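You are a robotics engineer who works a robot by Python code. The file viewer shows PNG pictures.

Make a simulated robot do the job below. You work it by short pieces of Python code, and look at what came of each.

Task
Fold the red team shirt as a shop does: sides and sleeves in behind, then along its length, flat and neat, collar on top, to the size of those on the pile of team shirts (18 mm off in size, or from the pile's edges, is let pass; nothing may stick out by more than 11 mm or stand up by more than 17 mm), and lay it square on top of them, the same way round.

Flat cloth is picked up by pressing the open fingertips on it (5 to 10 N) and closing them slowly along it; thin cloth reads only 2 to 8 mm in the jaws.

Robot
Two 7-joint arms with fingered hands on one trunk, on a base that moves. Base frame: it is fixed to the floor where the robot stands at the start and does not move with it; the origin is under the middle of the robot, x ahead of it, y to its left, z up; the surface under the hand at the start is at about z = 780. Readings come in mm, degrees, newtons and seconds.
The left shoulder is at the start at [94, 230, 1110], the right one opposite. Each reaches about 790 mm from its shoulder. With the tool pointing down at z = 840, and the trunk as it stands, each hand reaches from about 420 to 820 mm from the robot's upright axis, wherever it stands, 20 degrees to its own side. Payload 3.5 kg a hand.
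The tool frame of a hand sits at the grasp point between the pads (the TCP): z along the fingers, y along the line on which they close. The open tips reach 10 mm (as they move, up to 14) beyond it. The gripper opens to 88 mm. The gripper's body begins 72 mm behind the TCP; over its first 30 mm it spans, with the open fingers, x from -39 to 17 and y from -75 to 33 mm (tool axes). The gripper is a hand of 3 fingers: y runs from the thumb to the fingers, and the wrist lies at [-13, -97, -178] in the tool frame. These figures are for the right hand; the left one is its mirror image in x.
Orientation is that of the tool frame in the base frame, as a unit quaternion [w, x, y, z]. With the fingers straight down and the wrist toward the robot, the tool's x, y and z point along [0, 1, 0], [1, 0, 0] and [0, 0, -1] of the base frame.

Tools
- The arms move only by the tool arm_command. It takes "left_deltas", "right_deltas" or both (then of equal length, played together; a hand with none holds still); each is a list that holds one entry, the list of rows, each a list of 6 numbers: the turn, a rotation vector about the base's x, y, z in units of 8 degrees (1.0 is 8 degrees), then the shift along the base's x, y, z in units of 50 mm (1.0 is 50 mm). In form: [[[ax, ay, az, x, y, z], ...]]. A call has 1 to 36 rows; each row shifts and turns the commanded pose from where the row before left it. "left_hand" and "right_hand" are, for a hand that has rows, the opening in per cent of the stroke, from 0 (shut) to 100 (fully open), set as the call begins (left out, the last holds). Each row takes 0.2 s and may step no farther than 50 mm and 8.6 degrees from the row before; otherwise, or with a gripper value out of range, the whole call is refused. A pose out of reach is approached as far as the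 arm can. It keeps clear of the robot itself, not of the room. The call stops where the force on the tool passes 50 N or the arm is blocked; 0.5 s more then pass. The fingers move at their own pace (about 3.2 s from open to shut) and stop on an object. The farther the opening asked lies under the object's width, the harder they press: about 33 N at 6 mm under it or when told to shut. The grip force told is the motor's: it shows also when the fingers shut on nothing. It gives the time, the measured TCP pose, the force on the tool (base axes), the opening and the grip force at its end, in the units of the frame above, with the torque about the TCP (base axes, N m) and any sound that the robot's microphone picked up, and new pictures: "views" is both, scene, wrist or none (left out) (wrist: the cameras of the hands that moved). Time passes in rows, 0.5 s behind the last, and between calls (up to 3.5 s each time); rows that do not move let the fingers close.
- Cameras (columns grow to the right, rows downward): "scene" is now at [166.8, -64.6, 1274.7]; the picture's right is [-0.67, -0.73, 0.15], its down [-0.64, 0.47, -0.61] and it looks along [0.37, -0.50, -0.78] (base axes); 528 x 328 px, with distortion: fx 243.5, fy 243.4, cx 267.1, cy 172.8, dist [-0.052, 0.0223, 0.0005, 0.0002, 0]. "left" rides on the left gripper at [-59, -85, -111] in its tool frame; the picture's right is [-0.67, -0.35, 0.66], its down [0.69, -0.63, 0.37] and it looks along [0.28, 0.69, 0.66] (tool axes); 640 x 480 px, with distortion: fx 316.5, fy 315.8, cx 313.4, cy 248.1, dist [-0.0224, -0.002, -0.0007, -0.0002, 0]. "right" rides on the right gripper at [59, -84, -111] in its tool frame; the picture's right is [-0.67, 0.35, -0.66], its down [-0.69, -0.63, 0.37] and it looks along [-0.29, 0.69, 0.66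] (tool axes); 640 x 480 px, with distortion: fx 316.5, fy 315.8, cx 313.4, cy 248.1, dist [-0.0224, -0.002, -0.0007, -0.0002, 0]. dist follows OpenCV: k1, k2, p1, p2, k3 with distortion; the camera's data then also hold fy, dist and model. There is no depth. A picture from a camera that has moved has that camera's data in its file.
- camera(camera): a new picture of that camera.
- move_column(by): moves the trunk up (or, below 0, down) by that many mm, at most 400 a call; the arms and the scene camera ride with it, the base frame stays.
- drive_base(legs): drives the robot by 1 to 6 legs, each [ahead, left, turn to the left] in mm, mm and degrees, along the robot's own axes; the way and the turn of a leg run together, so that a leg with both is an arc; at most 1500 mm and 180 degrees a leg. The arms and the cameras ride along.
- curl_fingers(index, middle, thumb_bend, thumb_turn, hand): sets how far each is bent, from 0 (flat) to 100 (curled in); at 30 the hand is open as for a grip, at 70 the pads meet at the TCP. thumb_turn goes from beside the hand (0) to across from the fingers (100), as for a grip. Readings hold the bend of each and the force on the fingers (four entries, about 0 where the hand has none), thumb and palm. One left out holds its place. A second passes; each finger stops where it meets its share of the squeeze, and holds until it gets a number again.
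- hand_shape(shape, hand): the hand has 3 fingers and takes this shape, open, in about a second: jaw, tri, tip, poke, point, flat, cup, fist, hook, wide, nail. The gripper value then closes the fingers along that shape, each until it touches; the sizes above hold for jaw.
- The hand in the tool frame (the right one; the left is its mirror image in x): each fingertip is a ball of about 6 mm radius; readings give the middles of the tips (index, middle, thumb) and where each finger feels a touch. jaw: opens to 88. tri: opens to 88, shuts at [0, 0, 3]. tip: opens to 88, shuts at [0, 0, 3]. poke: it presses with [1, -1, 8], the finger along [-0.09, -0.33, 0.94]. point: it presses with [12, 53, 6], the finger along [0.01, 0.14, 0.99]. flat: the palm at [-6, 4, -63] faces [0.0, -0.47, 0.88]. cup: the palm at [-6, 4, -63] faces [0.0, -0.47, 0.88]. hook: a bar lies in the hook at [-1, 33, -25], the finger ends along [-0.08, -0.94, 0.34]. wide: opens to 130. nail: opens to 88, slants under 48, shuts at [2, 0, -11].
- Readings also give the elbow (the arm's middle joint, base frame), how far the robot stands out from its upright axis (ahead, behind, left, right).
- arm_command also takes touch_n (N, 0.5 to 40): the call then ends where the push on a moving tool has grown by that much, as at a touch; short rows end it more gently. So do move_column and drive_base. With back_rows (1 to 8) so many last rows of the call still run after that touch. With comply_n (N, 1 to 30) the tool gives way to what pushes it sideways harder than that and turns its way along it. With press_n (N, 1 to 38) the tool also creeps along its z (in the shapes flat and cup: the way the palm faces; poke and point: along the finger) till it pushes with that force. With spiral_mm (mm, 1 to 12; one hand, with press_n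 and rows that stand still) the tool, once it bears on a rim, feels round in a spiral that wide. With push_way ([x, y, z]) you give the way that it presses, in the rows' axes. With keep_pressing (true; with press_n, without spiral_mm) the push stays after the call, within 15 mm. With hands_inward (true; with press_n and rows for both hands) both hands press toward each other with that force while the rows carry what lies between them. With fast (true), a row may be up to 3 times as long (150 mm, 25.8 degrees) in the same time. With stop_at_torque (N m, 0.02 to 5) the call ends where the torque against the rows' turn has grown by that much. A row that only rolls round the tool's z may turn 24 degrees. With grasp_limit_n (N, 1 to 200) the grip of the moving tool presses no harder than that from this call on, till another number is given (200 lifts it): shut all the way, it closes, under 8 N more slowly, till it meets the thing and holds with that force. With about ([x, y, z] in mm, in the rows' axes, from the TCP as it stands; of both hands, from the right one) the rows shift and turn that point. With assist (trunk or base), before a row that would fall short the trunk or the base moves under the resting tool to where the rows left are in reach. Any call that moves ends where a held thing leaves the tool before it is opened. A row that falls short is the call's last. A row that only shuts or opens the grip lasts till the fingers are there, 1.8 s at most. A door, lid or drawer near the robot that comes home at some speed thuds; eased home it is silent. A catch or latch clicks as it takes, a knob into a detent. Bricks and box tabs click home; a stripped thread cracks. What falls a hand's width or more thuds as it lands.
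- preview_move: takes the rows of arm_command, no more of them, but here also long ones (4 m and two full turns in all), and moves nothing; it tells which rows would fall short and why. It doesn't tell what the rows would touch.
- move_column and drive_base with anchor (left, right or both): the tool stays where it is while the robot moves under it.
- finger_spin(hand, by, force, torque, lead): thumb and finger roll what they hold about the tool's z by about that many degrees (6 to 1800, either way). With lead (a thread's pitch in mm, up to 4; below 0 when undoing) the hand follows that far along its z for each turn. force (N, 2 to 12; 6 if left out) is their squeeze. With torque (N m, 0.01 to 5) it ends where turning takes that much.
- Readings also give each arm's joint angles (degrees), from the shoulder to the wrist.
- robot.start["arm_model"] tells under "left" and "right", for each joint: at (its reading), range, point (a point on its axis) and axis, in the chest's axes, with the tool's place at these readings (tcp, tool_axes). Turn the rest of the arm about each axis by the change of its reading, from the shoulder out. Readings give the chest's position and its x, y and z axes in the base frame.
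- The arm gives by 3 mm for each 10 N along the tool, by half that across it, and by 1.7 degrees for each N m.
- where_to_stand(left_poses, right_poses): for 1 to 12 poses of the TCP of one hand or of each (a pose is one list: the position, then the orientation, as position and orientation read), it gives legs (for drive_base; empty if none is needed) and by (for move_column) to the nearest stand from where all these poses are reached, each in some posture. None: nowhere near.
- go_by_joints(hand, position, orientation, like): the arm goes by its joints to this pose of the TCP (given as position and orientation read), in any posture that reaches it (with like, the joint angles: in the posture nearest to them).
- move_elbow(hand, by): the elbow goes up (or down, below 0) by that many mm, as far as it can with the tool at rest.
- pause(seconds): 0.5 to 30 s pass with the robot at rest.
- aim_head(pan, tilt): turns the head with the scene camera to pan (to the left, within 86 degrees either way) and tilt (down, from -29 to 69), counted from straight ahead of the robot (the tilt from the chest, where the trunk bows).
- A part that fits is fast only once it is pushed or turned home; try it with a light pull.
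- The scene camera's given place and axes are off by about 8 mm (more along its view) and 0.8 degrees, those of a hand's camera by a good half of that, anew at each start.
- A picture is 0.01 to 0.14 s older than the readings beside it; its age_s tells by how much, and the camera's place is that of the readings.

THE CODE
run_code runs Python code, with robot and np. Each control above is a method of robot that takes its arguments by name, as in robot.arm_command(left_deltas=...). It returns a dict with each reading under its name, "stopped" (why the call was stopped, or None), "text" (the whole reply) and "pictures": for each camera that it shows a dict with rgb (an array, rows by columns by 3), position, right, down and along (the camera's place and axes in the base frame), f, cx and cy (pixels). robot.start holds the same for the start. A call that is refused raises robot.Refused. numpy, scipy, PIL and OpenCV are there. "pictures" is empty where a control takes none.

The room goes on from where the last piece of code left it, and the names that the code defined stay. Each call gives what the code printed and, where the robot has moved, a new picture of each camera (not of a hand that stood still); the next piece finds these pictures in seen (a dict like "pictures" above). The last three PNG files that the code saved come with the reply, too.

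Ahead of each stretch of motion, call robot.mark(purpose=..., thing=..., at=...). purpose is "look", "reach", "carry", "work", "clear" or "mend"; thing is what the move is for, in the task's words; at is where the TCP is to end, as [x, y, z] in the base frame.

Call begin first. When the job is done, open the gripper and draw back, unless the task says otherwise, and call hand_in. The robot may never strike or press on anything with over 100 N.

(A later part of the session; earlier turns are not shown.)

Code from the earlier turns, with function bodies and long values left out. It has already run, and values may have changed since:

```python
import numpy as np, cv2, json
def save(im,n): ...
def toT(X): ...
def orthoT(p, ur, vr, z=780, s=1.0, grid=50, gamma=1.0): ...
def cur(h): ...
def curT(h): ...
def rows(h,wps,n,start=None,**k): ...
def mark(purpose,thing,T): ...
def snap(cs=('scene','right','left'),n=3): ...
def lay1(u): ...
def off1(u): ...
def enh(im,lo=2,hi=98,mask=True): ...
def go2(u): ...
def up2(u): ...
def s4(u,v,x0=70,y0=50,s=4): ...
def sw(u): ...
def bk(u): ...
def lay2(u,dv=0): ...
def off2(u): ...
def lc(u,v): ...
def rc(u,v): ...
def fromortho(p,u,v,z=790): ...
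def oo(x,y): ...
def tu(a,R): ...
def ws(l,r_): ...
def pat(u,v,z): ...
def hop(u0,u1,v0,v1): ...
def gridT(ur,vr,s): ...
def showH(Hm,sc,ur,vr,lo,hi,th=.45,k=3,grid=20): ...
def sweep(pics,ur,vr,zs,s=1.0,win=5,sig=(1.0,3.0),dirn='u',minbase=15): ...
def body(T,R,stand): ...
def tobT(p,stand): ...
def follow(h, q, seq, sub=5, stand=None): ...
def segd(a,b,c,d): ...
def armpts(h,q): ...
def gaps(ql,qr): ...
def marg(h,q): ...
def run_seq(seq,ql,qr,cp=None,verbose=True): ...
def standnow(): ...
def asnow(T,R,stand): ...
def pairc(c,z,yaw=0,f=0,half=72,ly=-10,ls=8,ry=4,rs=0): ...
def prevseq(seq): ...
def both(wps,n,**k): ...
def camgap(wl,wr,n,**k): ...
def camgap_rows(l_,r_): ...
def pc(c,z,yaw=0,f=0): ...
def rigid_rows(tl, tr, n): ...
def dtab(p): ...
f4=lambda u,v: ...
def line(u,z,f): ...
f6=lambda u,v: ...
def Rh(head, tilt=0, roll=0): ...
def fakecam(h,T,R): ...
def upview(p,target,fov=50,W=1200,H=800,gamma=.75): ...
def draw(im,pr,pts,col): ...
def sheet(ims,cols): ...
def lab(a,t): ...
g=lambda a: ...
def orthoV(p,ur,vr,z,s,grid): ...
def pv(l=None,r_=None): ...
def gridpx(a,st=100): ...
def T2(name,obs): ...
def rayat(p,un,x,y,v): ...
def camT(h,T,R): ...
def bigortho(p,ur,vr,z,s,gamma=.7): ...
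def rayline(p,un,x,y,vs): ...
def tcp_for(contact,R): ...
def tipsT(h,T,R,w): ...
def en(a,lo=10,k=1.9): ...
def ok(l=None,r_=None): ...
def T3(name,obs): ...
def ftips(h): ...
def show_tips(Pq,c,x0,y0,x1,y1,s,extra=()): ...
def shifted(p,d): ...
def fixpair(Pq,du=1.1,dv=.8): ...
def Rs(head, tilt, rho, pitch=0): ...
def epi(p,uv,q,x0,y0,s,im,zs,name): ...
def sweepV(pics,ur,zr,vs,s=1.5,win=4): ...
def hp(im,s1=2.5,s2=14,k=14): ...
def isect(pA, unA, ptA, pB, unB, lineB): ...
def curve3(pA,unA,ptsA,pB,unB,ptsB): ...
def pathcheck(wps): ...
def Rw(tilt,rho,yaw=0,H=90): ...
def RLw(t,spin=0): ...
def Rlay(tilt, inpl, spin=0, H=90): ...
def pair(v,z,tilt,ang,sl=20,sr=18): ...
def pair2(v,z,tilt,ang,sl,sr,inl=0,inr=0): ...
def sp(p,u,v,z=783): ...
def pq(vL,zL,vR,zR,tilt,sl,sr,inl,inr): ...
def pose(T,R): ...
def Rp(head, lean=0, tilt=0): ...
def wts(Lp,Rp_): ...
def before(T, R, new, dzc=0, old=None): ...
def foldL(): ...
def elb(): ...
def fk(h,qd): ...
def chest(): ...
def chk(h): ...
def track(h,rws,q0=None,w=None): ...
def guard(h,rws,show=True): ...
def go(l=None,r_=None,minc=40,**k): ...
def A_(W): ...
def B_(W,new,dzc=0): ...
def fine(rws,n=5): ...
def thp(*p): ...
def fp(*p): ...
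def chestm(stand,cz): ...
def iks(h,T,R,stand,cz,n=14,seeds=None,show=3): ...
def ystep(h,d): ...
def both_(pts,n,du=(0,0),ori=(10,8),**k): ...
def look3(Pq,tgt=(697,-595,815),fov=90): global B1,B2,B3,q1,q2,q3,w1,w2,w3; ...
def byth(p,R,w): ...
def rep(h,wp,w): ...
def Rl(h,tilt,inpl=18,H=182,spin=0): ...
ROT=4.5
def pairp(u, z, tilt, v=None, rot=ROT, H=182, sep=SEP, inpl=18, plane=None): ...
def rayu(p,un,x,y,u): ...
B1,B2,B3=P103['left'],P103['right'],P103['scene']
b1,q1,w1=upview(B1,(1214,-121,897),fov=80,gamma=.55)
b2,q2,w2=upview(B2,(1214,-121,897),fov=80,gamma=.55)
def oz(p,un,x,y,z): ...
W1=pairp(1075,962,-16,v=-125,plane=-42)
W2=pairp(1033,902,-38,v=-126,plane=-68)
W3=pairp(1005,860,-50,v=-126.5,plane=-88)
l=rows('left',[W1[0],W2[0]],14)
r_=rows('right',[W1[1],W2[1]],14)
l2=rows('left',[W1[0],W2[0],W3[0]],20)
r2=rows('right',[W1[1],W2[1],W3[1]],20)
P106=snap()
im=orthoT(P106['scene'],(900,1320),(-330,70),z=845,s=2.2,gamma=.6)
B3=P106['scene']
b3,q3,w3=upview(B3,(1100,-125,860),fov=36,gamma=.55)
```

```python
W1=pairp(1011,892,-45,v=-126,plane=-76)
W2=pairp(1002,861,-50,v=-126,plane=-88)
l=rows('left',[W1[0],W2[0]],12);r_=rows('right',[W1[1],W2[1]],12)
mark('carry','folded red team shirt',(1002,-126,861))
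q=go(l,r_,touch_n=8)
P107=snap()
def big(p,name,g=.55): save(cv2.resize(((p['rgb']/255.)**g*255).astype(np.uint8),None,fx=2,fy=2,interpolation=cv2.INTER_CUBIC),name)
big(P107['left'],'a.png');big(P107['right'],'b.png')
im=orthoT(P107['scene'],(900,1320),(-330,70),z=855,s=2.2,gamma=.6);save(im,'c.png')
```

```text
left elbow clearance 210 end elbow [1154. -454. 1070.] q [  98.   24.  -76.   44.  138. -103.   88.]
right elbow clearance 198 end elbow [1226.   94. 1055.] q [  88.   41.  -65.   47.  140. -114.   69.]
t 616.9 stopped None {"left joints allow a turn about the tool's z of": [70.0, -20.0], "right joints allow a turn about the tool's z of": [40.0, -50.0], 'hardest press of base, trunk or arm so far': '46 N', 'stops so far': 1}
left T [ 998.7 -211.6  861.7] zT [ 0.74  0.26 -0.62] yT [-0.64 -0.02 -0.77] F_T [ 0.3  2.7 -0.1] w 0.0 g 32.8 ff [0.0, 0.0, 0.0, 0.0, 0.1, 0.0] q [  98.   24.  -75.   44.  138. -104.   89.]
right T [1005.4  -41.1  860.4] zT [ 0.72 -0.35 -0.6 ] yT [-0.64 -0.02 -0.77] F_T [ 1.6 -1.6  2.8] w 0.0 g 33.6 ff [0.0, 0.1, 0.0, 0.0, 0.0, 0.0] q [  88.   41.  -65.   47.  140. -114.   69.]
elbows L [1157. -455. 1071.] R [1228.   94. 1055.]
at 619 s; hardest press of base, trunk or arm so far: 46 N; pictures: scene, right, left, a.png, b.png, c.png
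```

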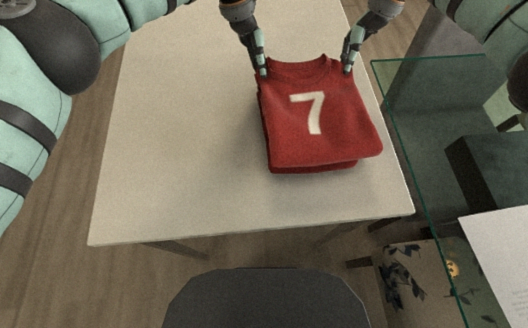

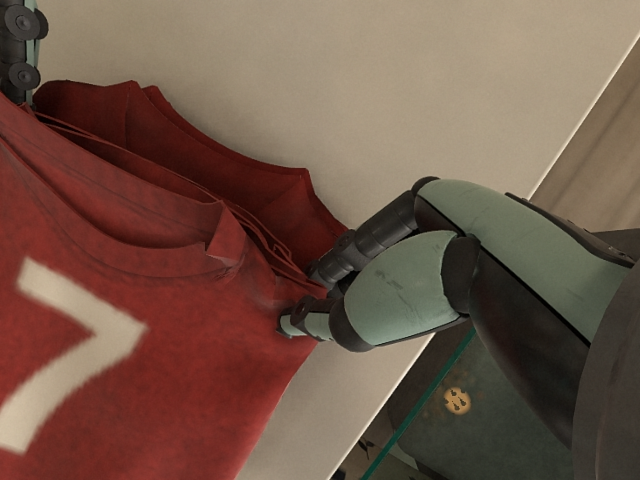

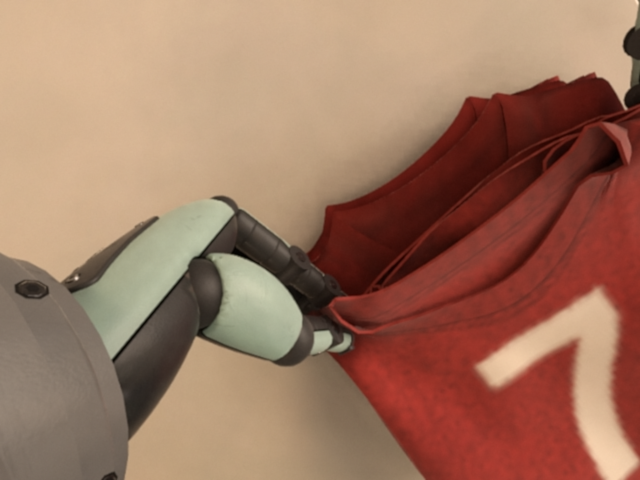

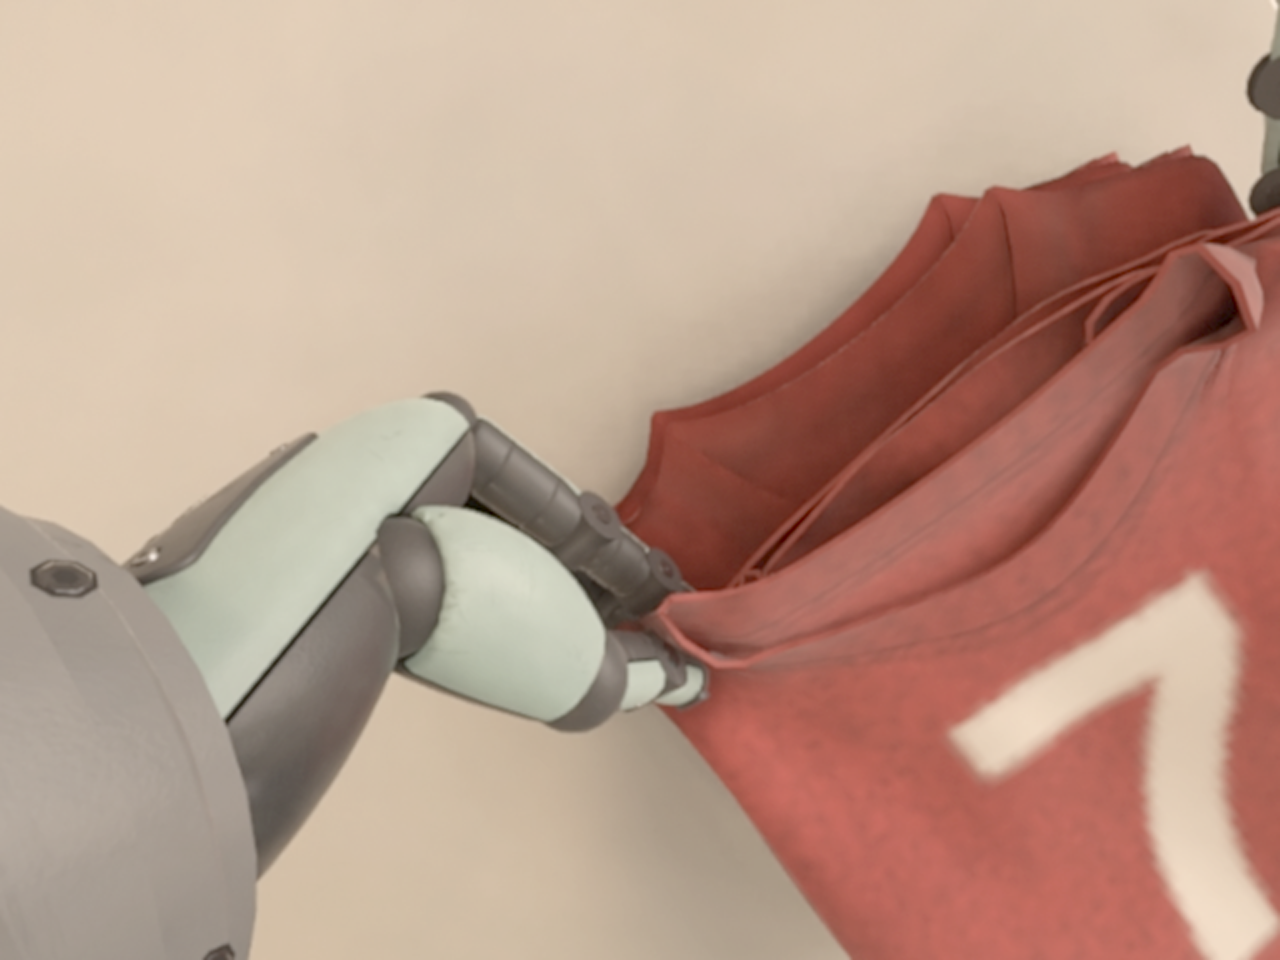

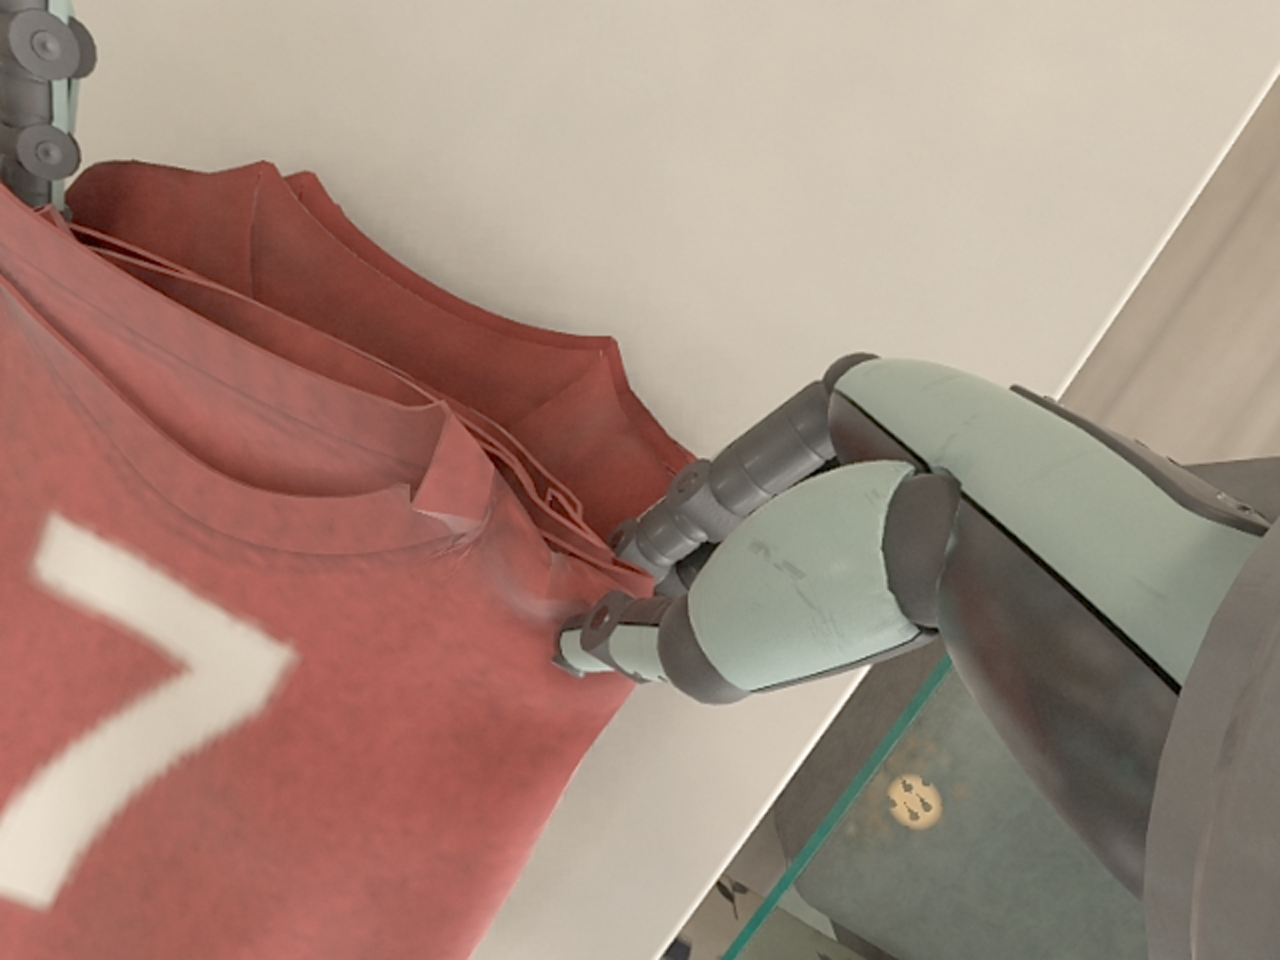

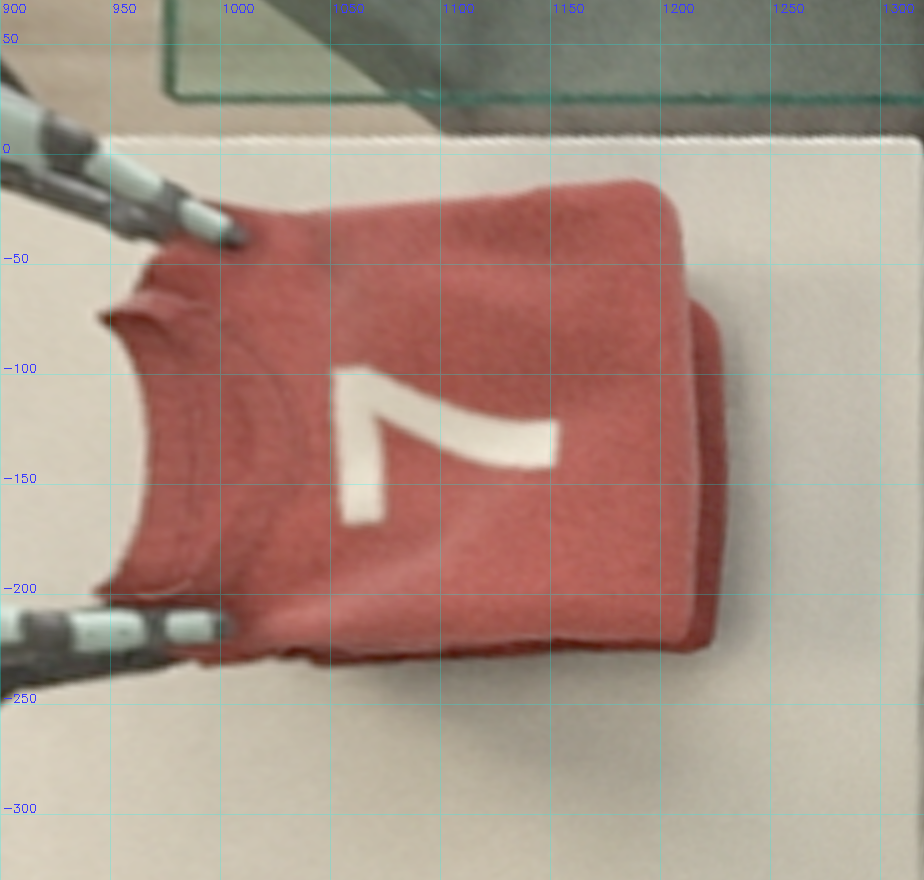

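```python
a=orthoT(P107['right'],(900,1320),(-330,70),z=858,s=2.2,gamma=.55);save(a,'a.png')
b=orthoT(P107['left'],(900,1320),(-330,70),z=858,s=2.2,gamma=.55);save(b,'b.png')
b3,q3,w3=upview(P107['scene'],(1130,-125,850),fov=36,gamma=.5);save(b3,'c.png')
print([toT(P107[c]['position']).round() for c in P107])
idn=lambda x,y:(x/2-.25,y/2-.25)
B1,B2,B3=P107['left'],P107['right'],P107['scene']
T2('7 corner',[(B1,idn,1201,570),(B2,idn,298,656)])
T2('7 top-left',[(B1,idn,948,737),(B2,idn,53,514)])
T2('Rtip',[(B1,idn,1172,252),(B2,idn,446,402)])
T2('pile Rtip',[(B1,idn,991,188),(B2,idn,604,350)])
T2('pile Ltip',[(B1,idn,662,420),(B2,idn,266,162)])
```

```text
[array([1389., -248., 1243.]), array([ 969.,  -54., 1006.]), array([ 955., -183., 1014.])]
7 corner [1060.4  -97.4  862.8] [1.6, 1.6]
7 top-left [1065.9 -168.8  860.1] [2.3, 2.3]
Rtip [984.8 -89.3 889.8] [1.1, 1.1]
pile Rtip [957.3 -77.1 831.1] [1.3, 1.3]
pile Ltip [ 961.3 -185.2  827.2] [0.4, 0.4]
at 619 s; hardest press of base, trunk or arm so far: 46 N; pictures: a.png, b.png, c.png
```

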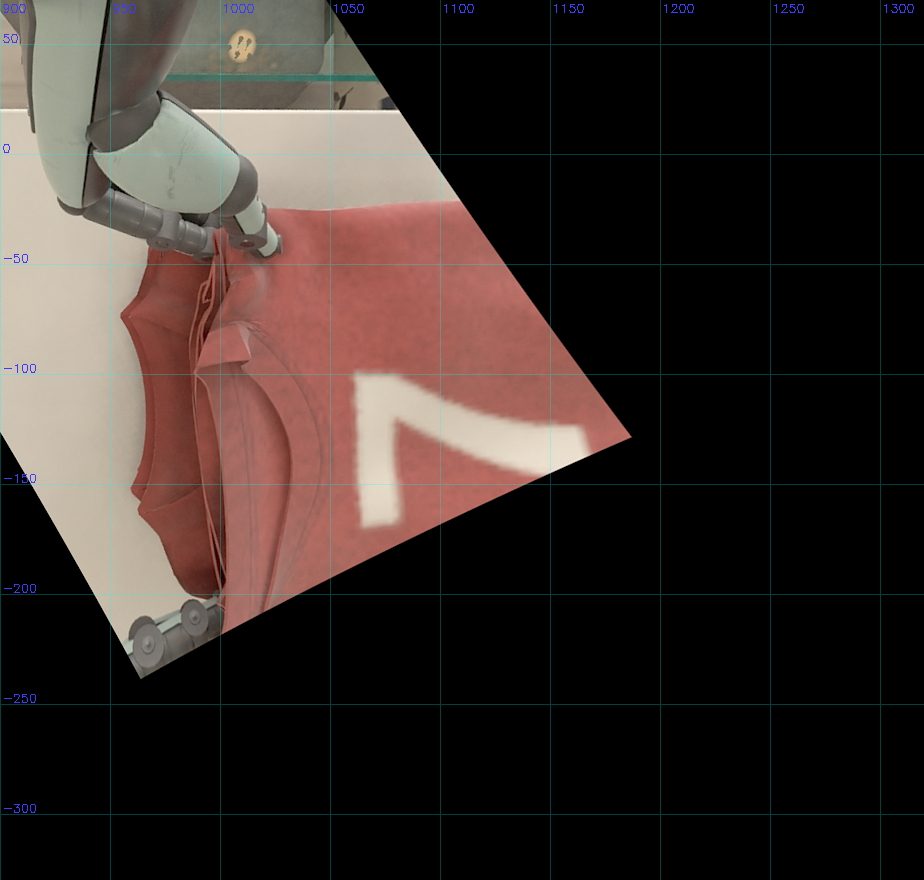

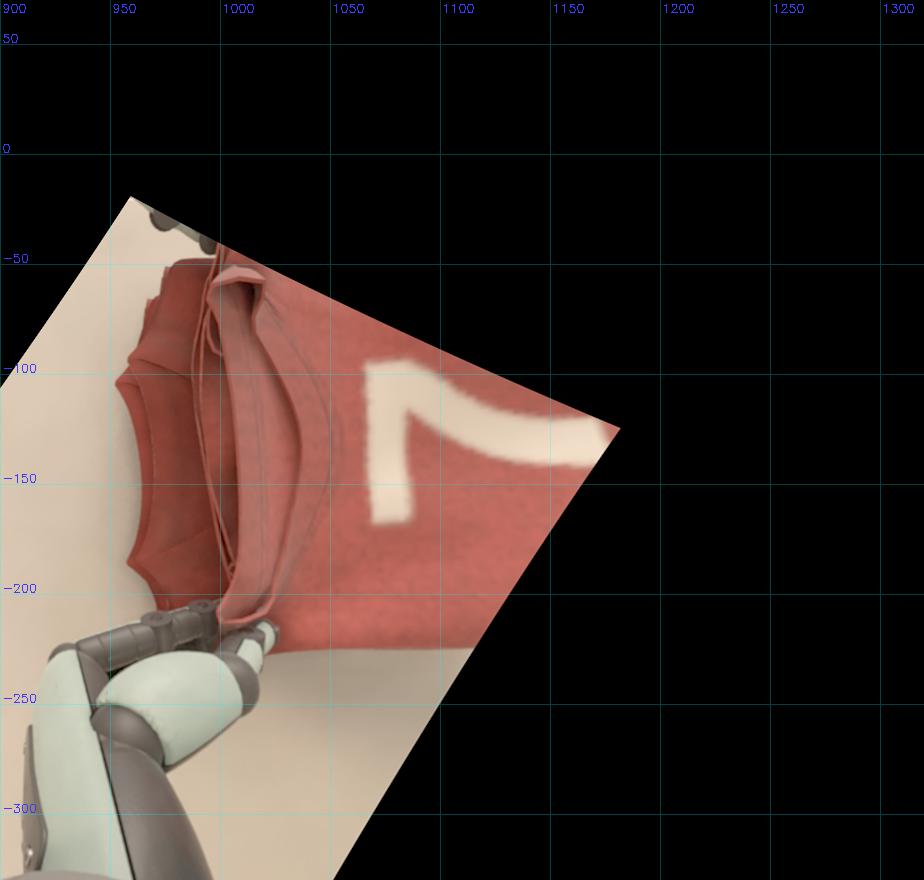

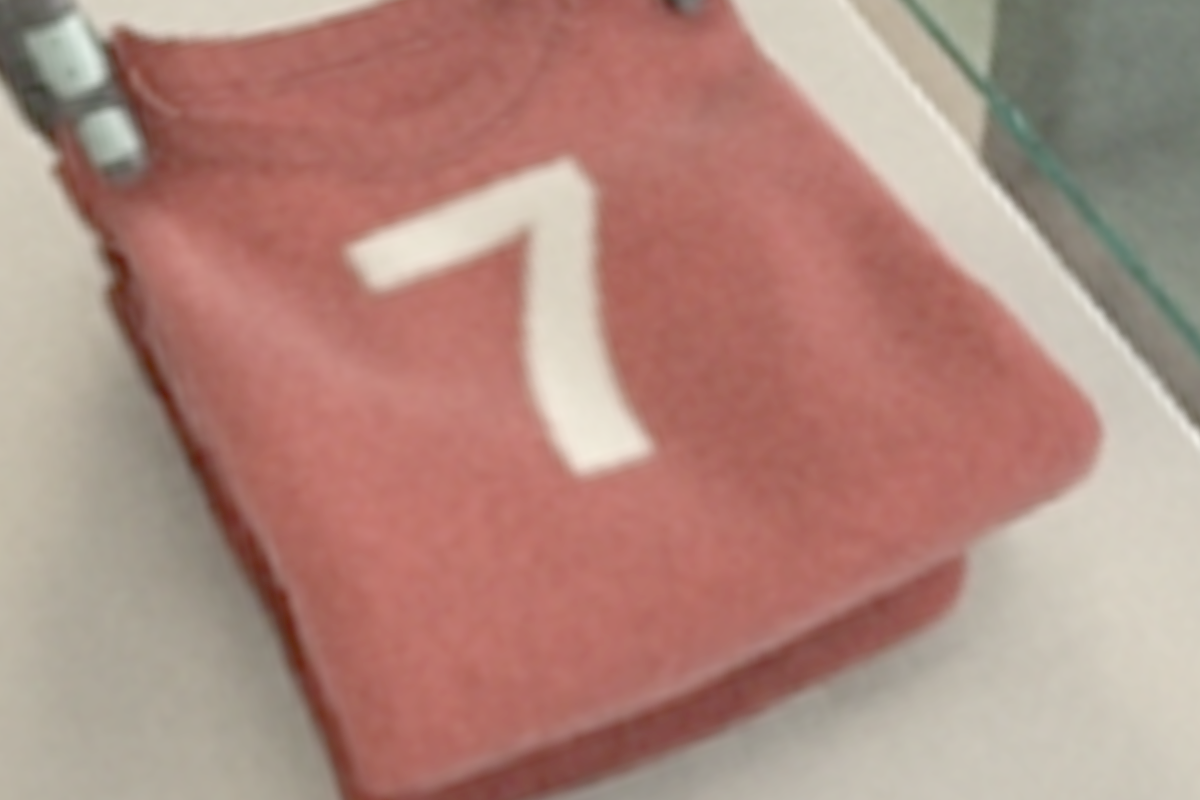

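```python
TL,TR=curT('left'),curT('right')
l=rows('left',[(TL+np.array([-9,-1.5,0]),cur('left')[1])],4);r_=rows('right',[(TR+np.array([-4.5,-1.5,0]),cur('right')[1])],4)
mark('carry','folded red team shirt',(995,-128,861))
q=go(l,r_,touch_n=8)
P108=snap()
a=orthoT(P108['right'],(900,1320),(-330,70),z=858,s=2.2,gamma=.55);save(a,'a.png')
b=orthoT(P108['left'],(900,1320),(-330,70),z=858,s=2.2,gamma=.55);save(b,'b.png')
im=orthoT(P108['scene'],(900,1320),(-330,70),z=855,s=2.2,gamma=.6);save(im,'c.png')
```

```text
left elbow clearance 209 end elbow [1155. -443. 1069.] q [  98.   22.  -75.   39.  139. -105.   86.]
right elbow clearance 198 end elbow [1222.   86. 1055.] q [  89.   39.  -65.   44.  140. -114.   68.]
t 620.1 stopped None {"left joints allow a turn about the tool's z of": [70.0, -10.0], "right joints allow a turn about the tool's z of": [30.0, -40.0], 'hardest press of base, trunk or arm so far': '46 N', 'stops so far': 1}
left T [ 988.9 -212.4  861.1] zT [ 0.74  0.26 -0.62] yT [-0.64 -0.02 -0.77] F_T [ 2.3  3.1 -2.3] w 0.0 g 33.4 ff [0.0, 0.1, 0.0, 0.1, 0.0, 0.0] q [  98.   21.  -75.   38.  138. -105.   86.]
right T [1001.2  -42.4  861. ] zT [ 0.72 -0.36 -0.59] yT [-0.64 -0.02 -0.77] F_T [ 1.5 -1.2  2.8] w 0.0 g 33.1 ff [0.0, 0.1, 0.0, 0.0, 0.0, 0.0] q [  89.   40.  -65.   44.  140. -115.   68.]
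elbows L [1159. -440. 1070.] R [1226.   87. 1056.]
at 622 s; hardest press of base, trunk or arm so far: 46 N; pictures: scene, right, left, a.png, b.png, c.png
```

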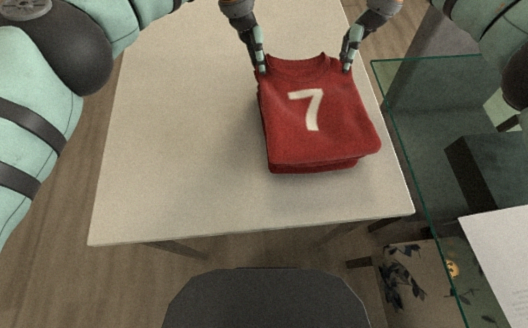

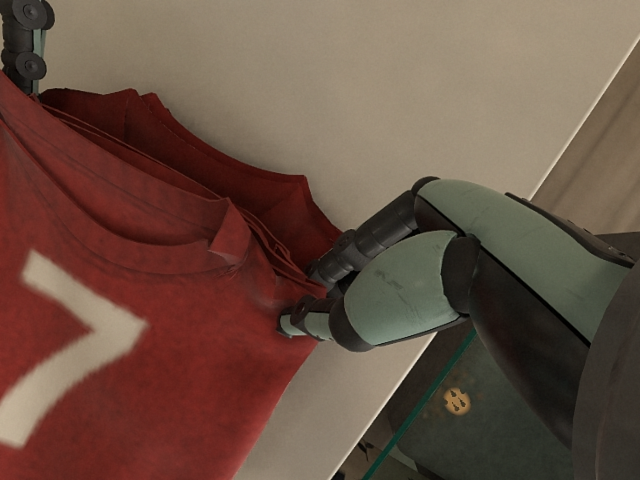

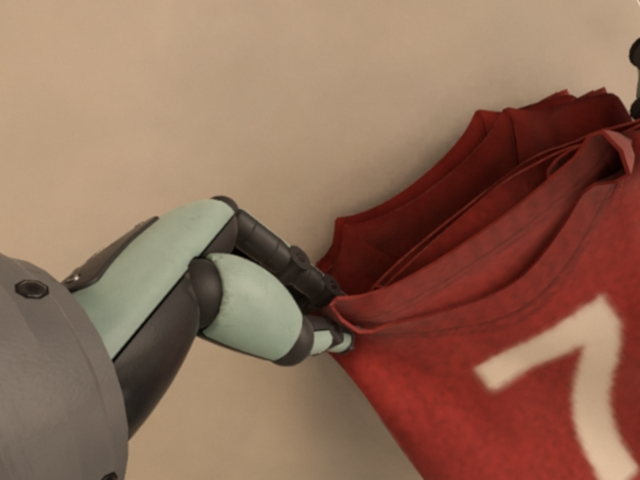

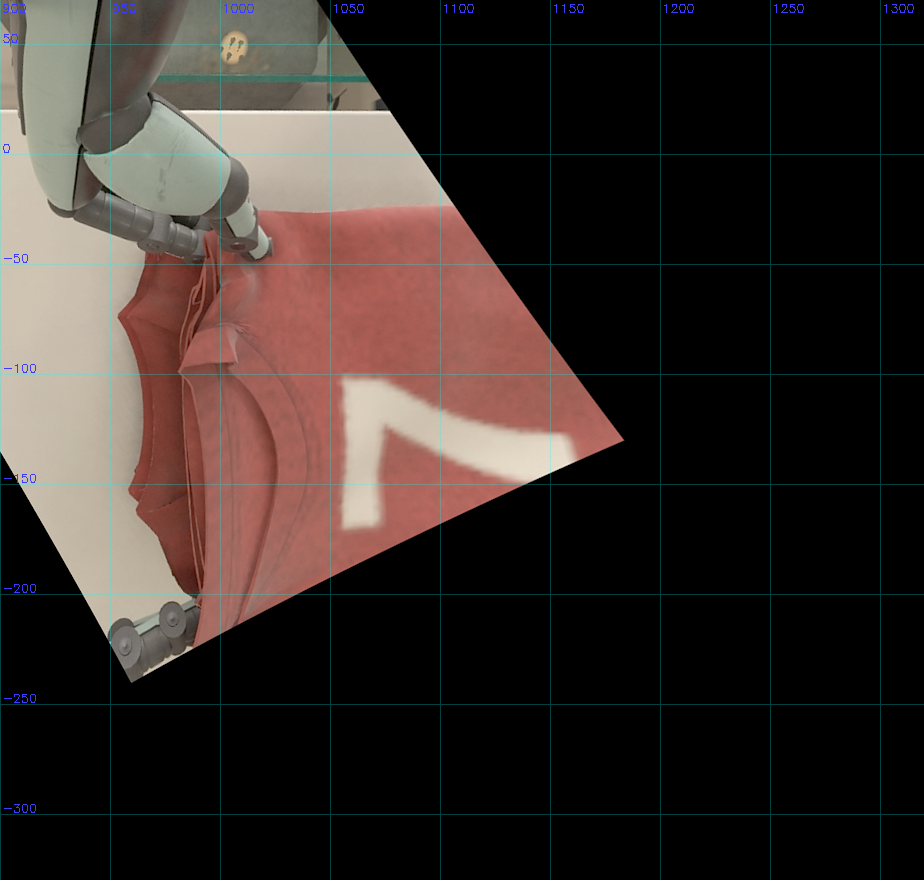

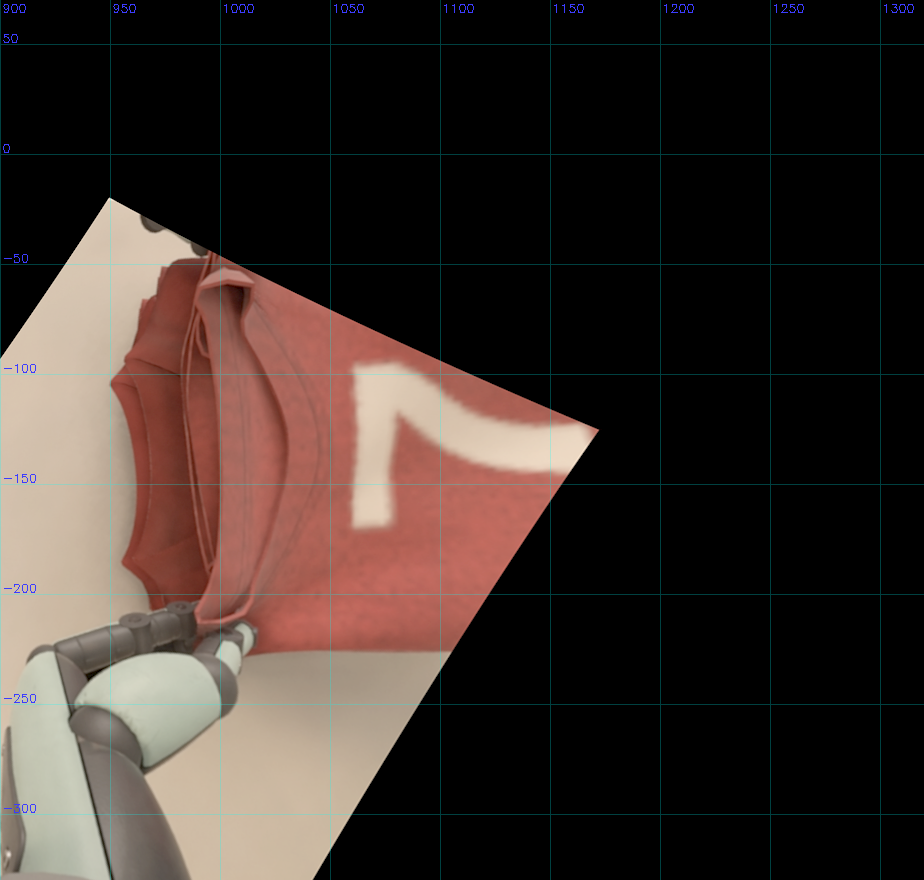

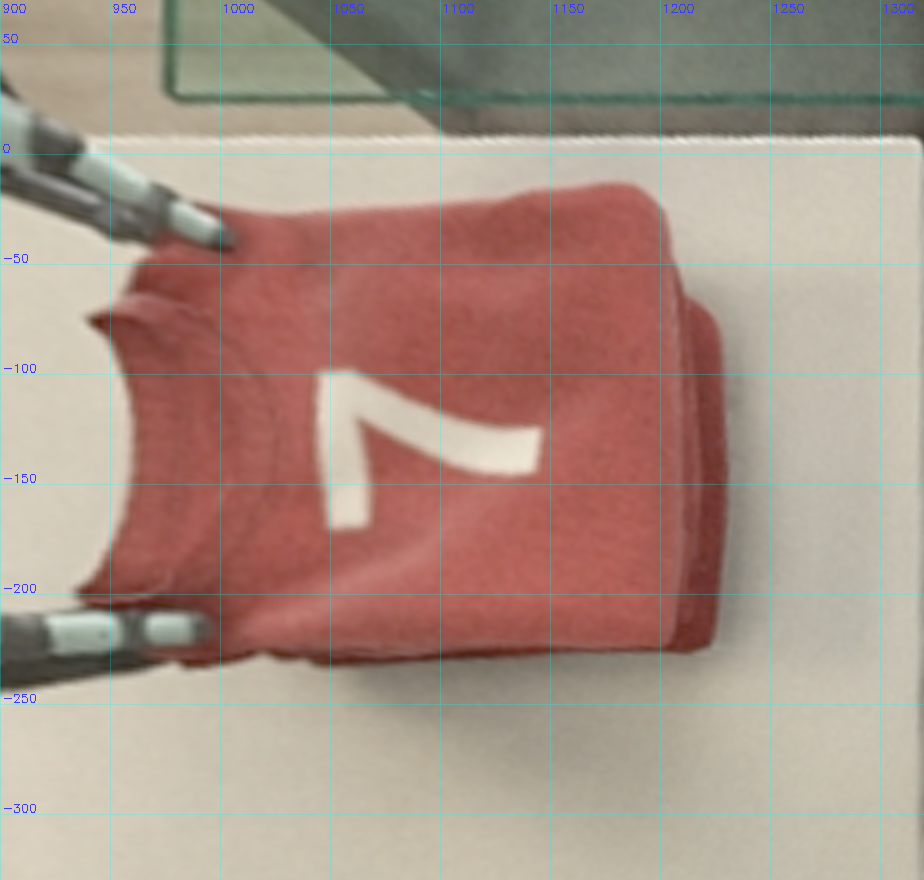

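```python
def relrows(h):
    s=-1 if h=='left' else 1
    T,R=curT(h),cur(h)[1]
    y=toT(R[:,1])
    o=[ystep(h,-3.6)]*5+[[0]*6]*2
    T1=T-18*y
    T2_=T1+np.array([-24,24*s,9.])
    R3=Rlay(-36,s*18+ROT,0,182)
    T3=T1+np.array([-36,48*s,34.])
    T4=T1+np.array([-22,50*s,72.])
    R4=Rlay(-28,s*18+ROT,0,182)
    Rm=Rlay(-46,s*18+ROT,0,182)
    w=rows(h,[(T2_,Rm),(T3,R3),(T4,R4)],11,start=(T1,R))
    for wp in[(T1,R),(T2_,Rm),(T3,R3),(T4,R4)]: rep(h,wp,36)
    return [list(x) for x in o]+[list(x) for x in w]
l=relrows('left');r_=relrows('right')
print(ok(l,r_),guard('left',l),guard('right',r_),camgap_rows(l,r_).min())
```

```text
left TCP [1000. -212.  875.] tips [[987.0, -207.0, 855.0], [990.0, -220.0, 853.0], [1018.0, -211.0, 893.0]] cam [ 960. -182. 1017.]
left TCP [ 976. -236.  884.] tips [[962.0, -231.0, 865.0], [964.0, -244.0, 863.0], [995.0, -235.0, 901.0]] cam [ 946. -206. 1029.]
left TCP [ 964. -260.  909.] tips [[946.0, -255.0, 893.0], [949.0, -268.0, 890.0], [986.0, -259.0, 922.0]] cam [ 960. -229. 1057.]
left TCP [ 978. -262.  947.] tips [[958.0, -257.0, 933.0], [960.0, -270.0, 931.0], [1001.0, -261.0, 957.0]] cam [ 994. -230. 1094.]
right TCP [1013.  -42.  875.] tips [[999.0, -49.0, 855.0], [1002.0, -35.0, 852.0], [1030.0, -42.0, 893.0]] cam [ 971.  -56. 1020.]
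right TCP [989. -18. 884.] tips [[974.0, -25.0, 865.0], [977.0, -12.0, 862.0], [1008.0, -18.0, 900.0]] cam [ 958.  -31. 1031.]
right TCP [977.   6. 909.] tips [[959.0, -1.0, 893.0], [961.0, 12.0, 889.0], [998.0, 6.0, 922.0]] cam [ 972.   -6. 1059.]
right TCP [991.   8. 947.] tips [[971.0, 1.0, 934.0], [973.0, 14.0, 930.0], [1014.0, 8.0, 957.0]] cam [1007.   -3. 1097.]
left elbow clearance 211 end elbow [1159. -549. 1132.] q [103.  44. -75.  76. 122. -93.  97.]
right elbow clearance 201 end elbow [1272.  171. 1091.] q [ 88.  59. -57.  70. 129. -99.  64.]
True 210.80265704402427 200.987416886255 127.0
at 626 s; hardest press of base, trunk or arm so far: 46 N; pictures: scene
```

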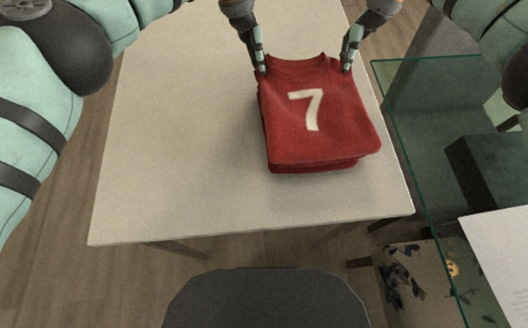

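```python
mark('clear','folded red team shirt',(1006,-128,875))
q=go(l[:7],r_[:7],left_hand=42,right_hand=42)
P109=snap()
big(P109['left'],'a.png');big(P109['right'],'b.png')
b3,q3,w3=upview(P109['scene'],(1080,-125,860),fov=38,gamma=.5);save(b3,'c.png')
```

```text
left elbow clearance 211 end elbow [1153. -459. 1077.] q [  99.   25.  -75.   46.  139. -105.   90.]
right elbow clearance 201 end elbow [1231.  106. 1062.] q [  89.   44.  -65.   52.  142. -115.   72.]
t 627.9 stopped None {'left_mean force': [0.37, 1.72, -2.1], 'right_mean force': [2.17, -0.93, 1.68], "left joints allow a turn about the tool's z of": [80.0, -20.0], "right joints allow a turn about the tool's z of": [50.0, -50.0], 'hardest press of base, trunk or arm so far': '46 N', 'stops so far': 1}
left T [1000.5 -212.8  875.1] zT [ 0.74  0.26 -0.62] yT [-0.64 -0.03 -0.77] F_T [-0.2  1.7 -2.2] w 37.0 g 0.1 ff [0.0, 0.0, 0.0, 0.0, 0.1, 0.0] q [  98.   25.  -75.   46.  139. -105.   91.]
right T [1012.9  -42.1  874.5] zT [ 0.72 -0.35 -0.6 ] yT [-0.64 -0.02 -0.77] F_T [ 2.4 -0.3  1. ] w 38.4 g 0.1 ff [0.0, 0.0, 0.0, 0.0, 0.1, 0.0] q [  89.   44.  -65.   52.  142. -114.   72.]
elbows L [1156. -459. 1078.] R [1233.  107. 1062.]
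at 628 s; hardest press of base, trunk or arm so far: 46 N; pictures: scene, right, left, a.png, b.png, c.png
```

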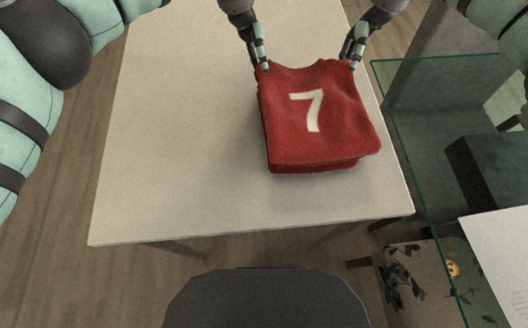

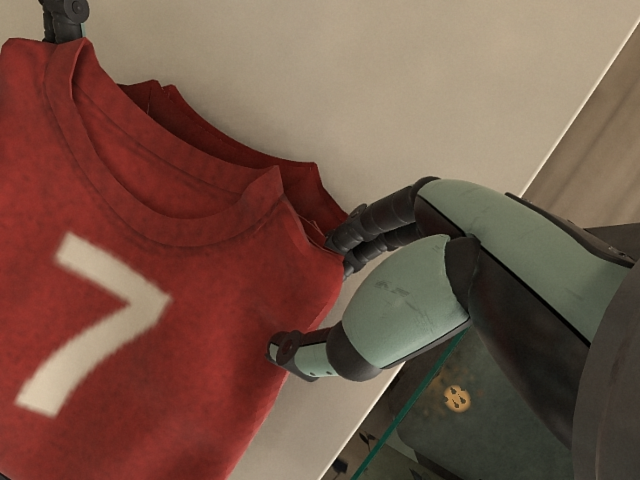

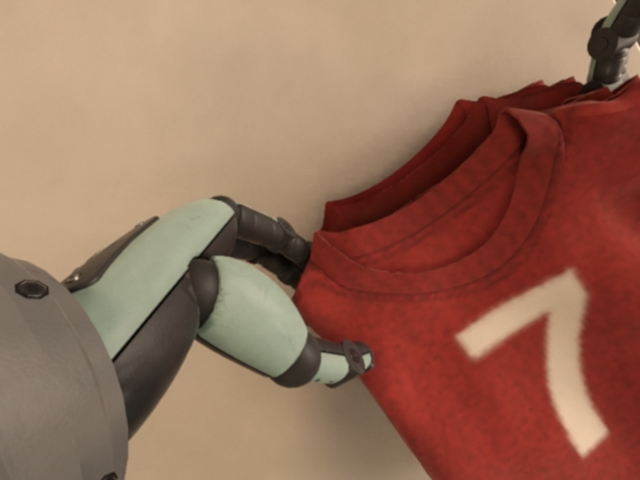

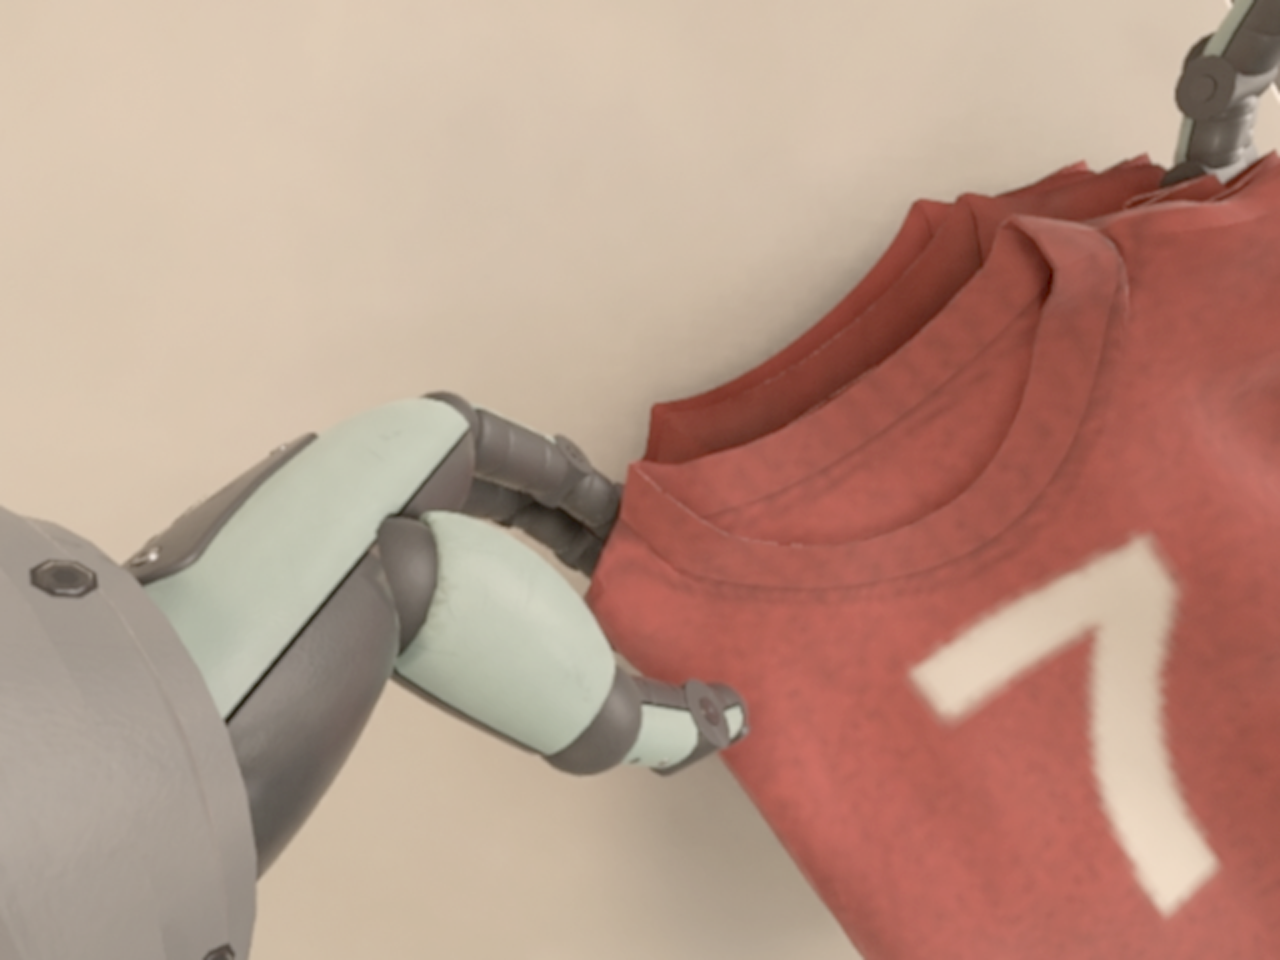

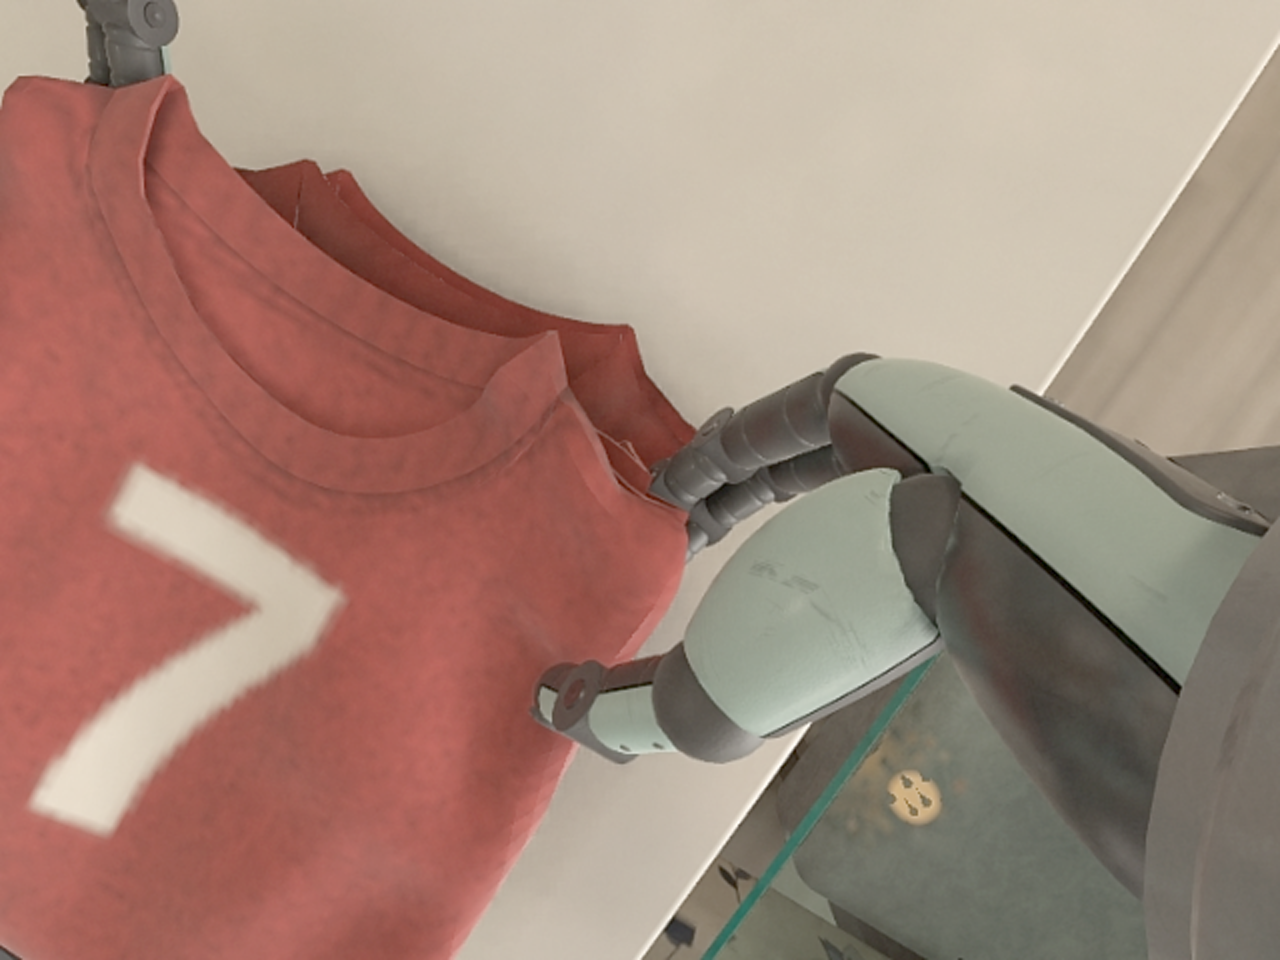

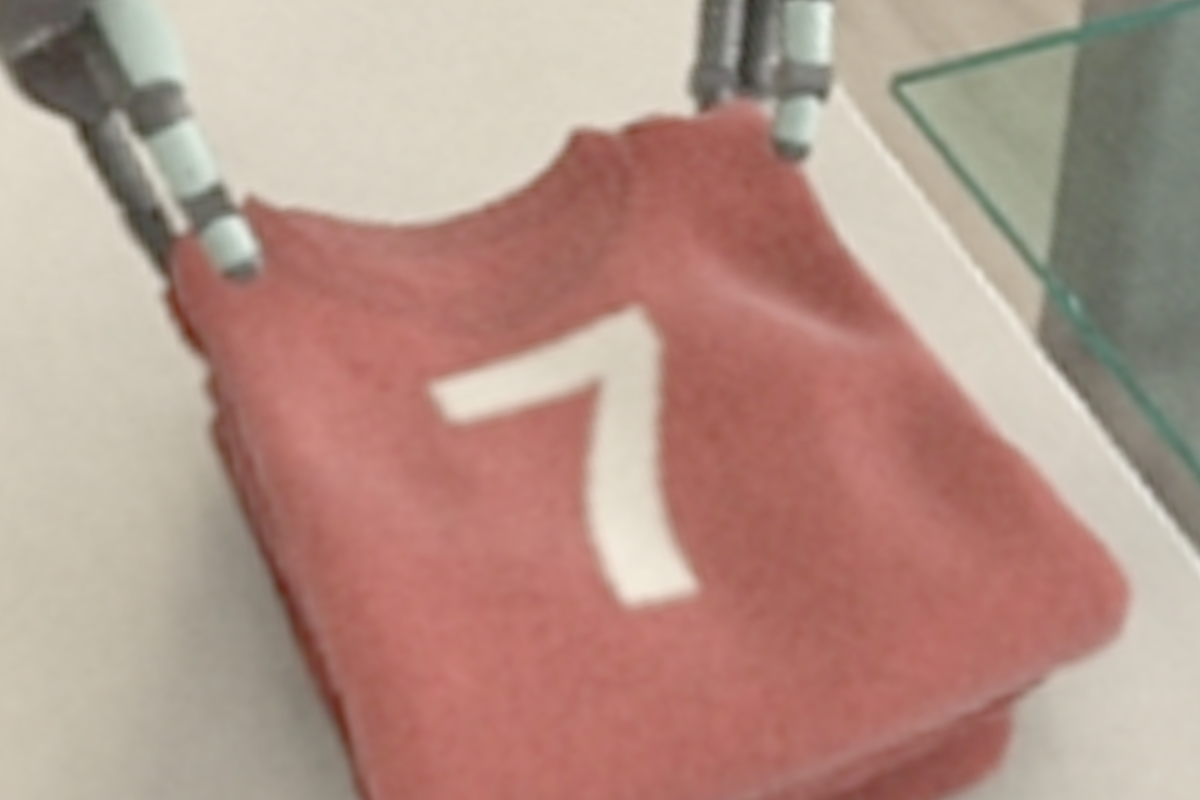

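```python
mark('clear','folded red team shirt',(985,-127,947))
q=go(l[7:],r_[7:])
P110=snap()
big(P110['left'],'a.png');big(P110['right'],'b.png')
im=orthoT(P110['scene'],(900,1320),(-330,70),z=855,s=2.2,gamma=.6);save(im,'c.png')
```

```text
left elbow clearance 221 end elbow [1159. -550. 1131.] q [103.  45. -75.  76. 122. -93.  97.]
right elbow clearance 210 end elbow [1272.  171. 1091.] q [ 88.  59. -57.  70. 129. -99.  64.]
t 630.7 stopped None {"left joints allow a turn about the tool's z of": [100.0, -60.0], "right joints allow a turn about the tool's z of": [80.0, -70.0], 'hardest press of base, trunk or arm so far': '46 N', 'stops so far': 1}
left T [ 979.  -262.8  947.2] zT [ 0.45  0.25 -0.86] yT [-0.88 -0.03 -0.47] F_T [ 0.3  1.3 -1.1] w 37.0 g 0.0 ff [0.1, 0.0, 0.0, 0.0, 0.0, 0.0] q [104.  45. -75.  76. 122. -93.  97.]
right T [991.2   8.1 946.6] zT [ 0.45 -0.37 -0.82] yT [-0.88 -0.03 -0.47] F_T [ 1.2 -1.3  1.7] w 37.0 g 0.1 ff [0.0, 0.0, 0.0, 0.1, 0.1, 0.1] q [  87.   59.  -56.   70.  129. -100.   64.]
elbows L [1162. -550. 1134.] R [1275.  172. 1091.]
at 631 s; hardest press of base, trunk or arm so far: 46 N; pictures: scene, right, left, a.png, b.png, c.png
```

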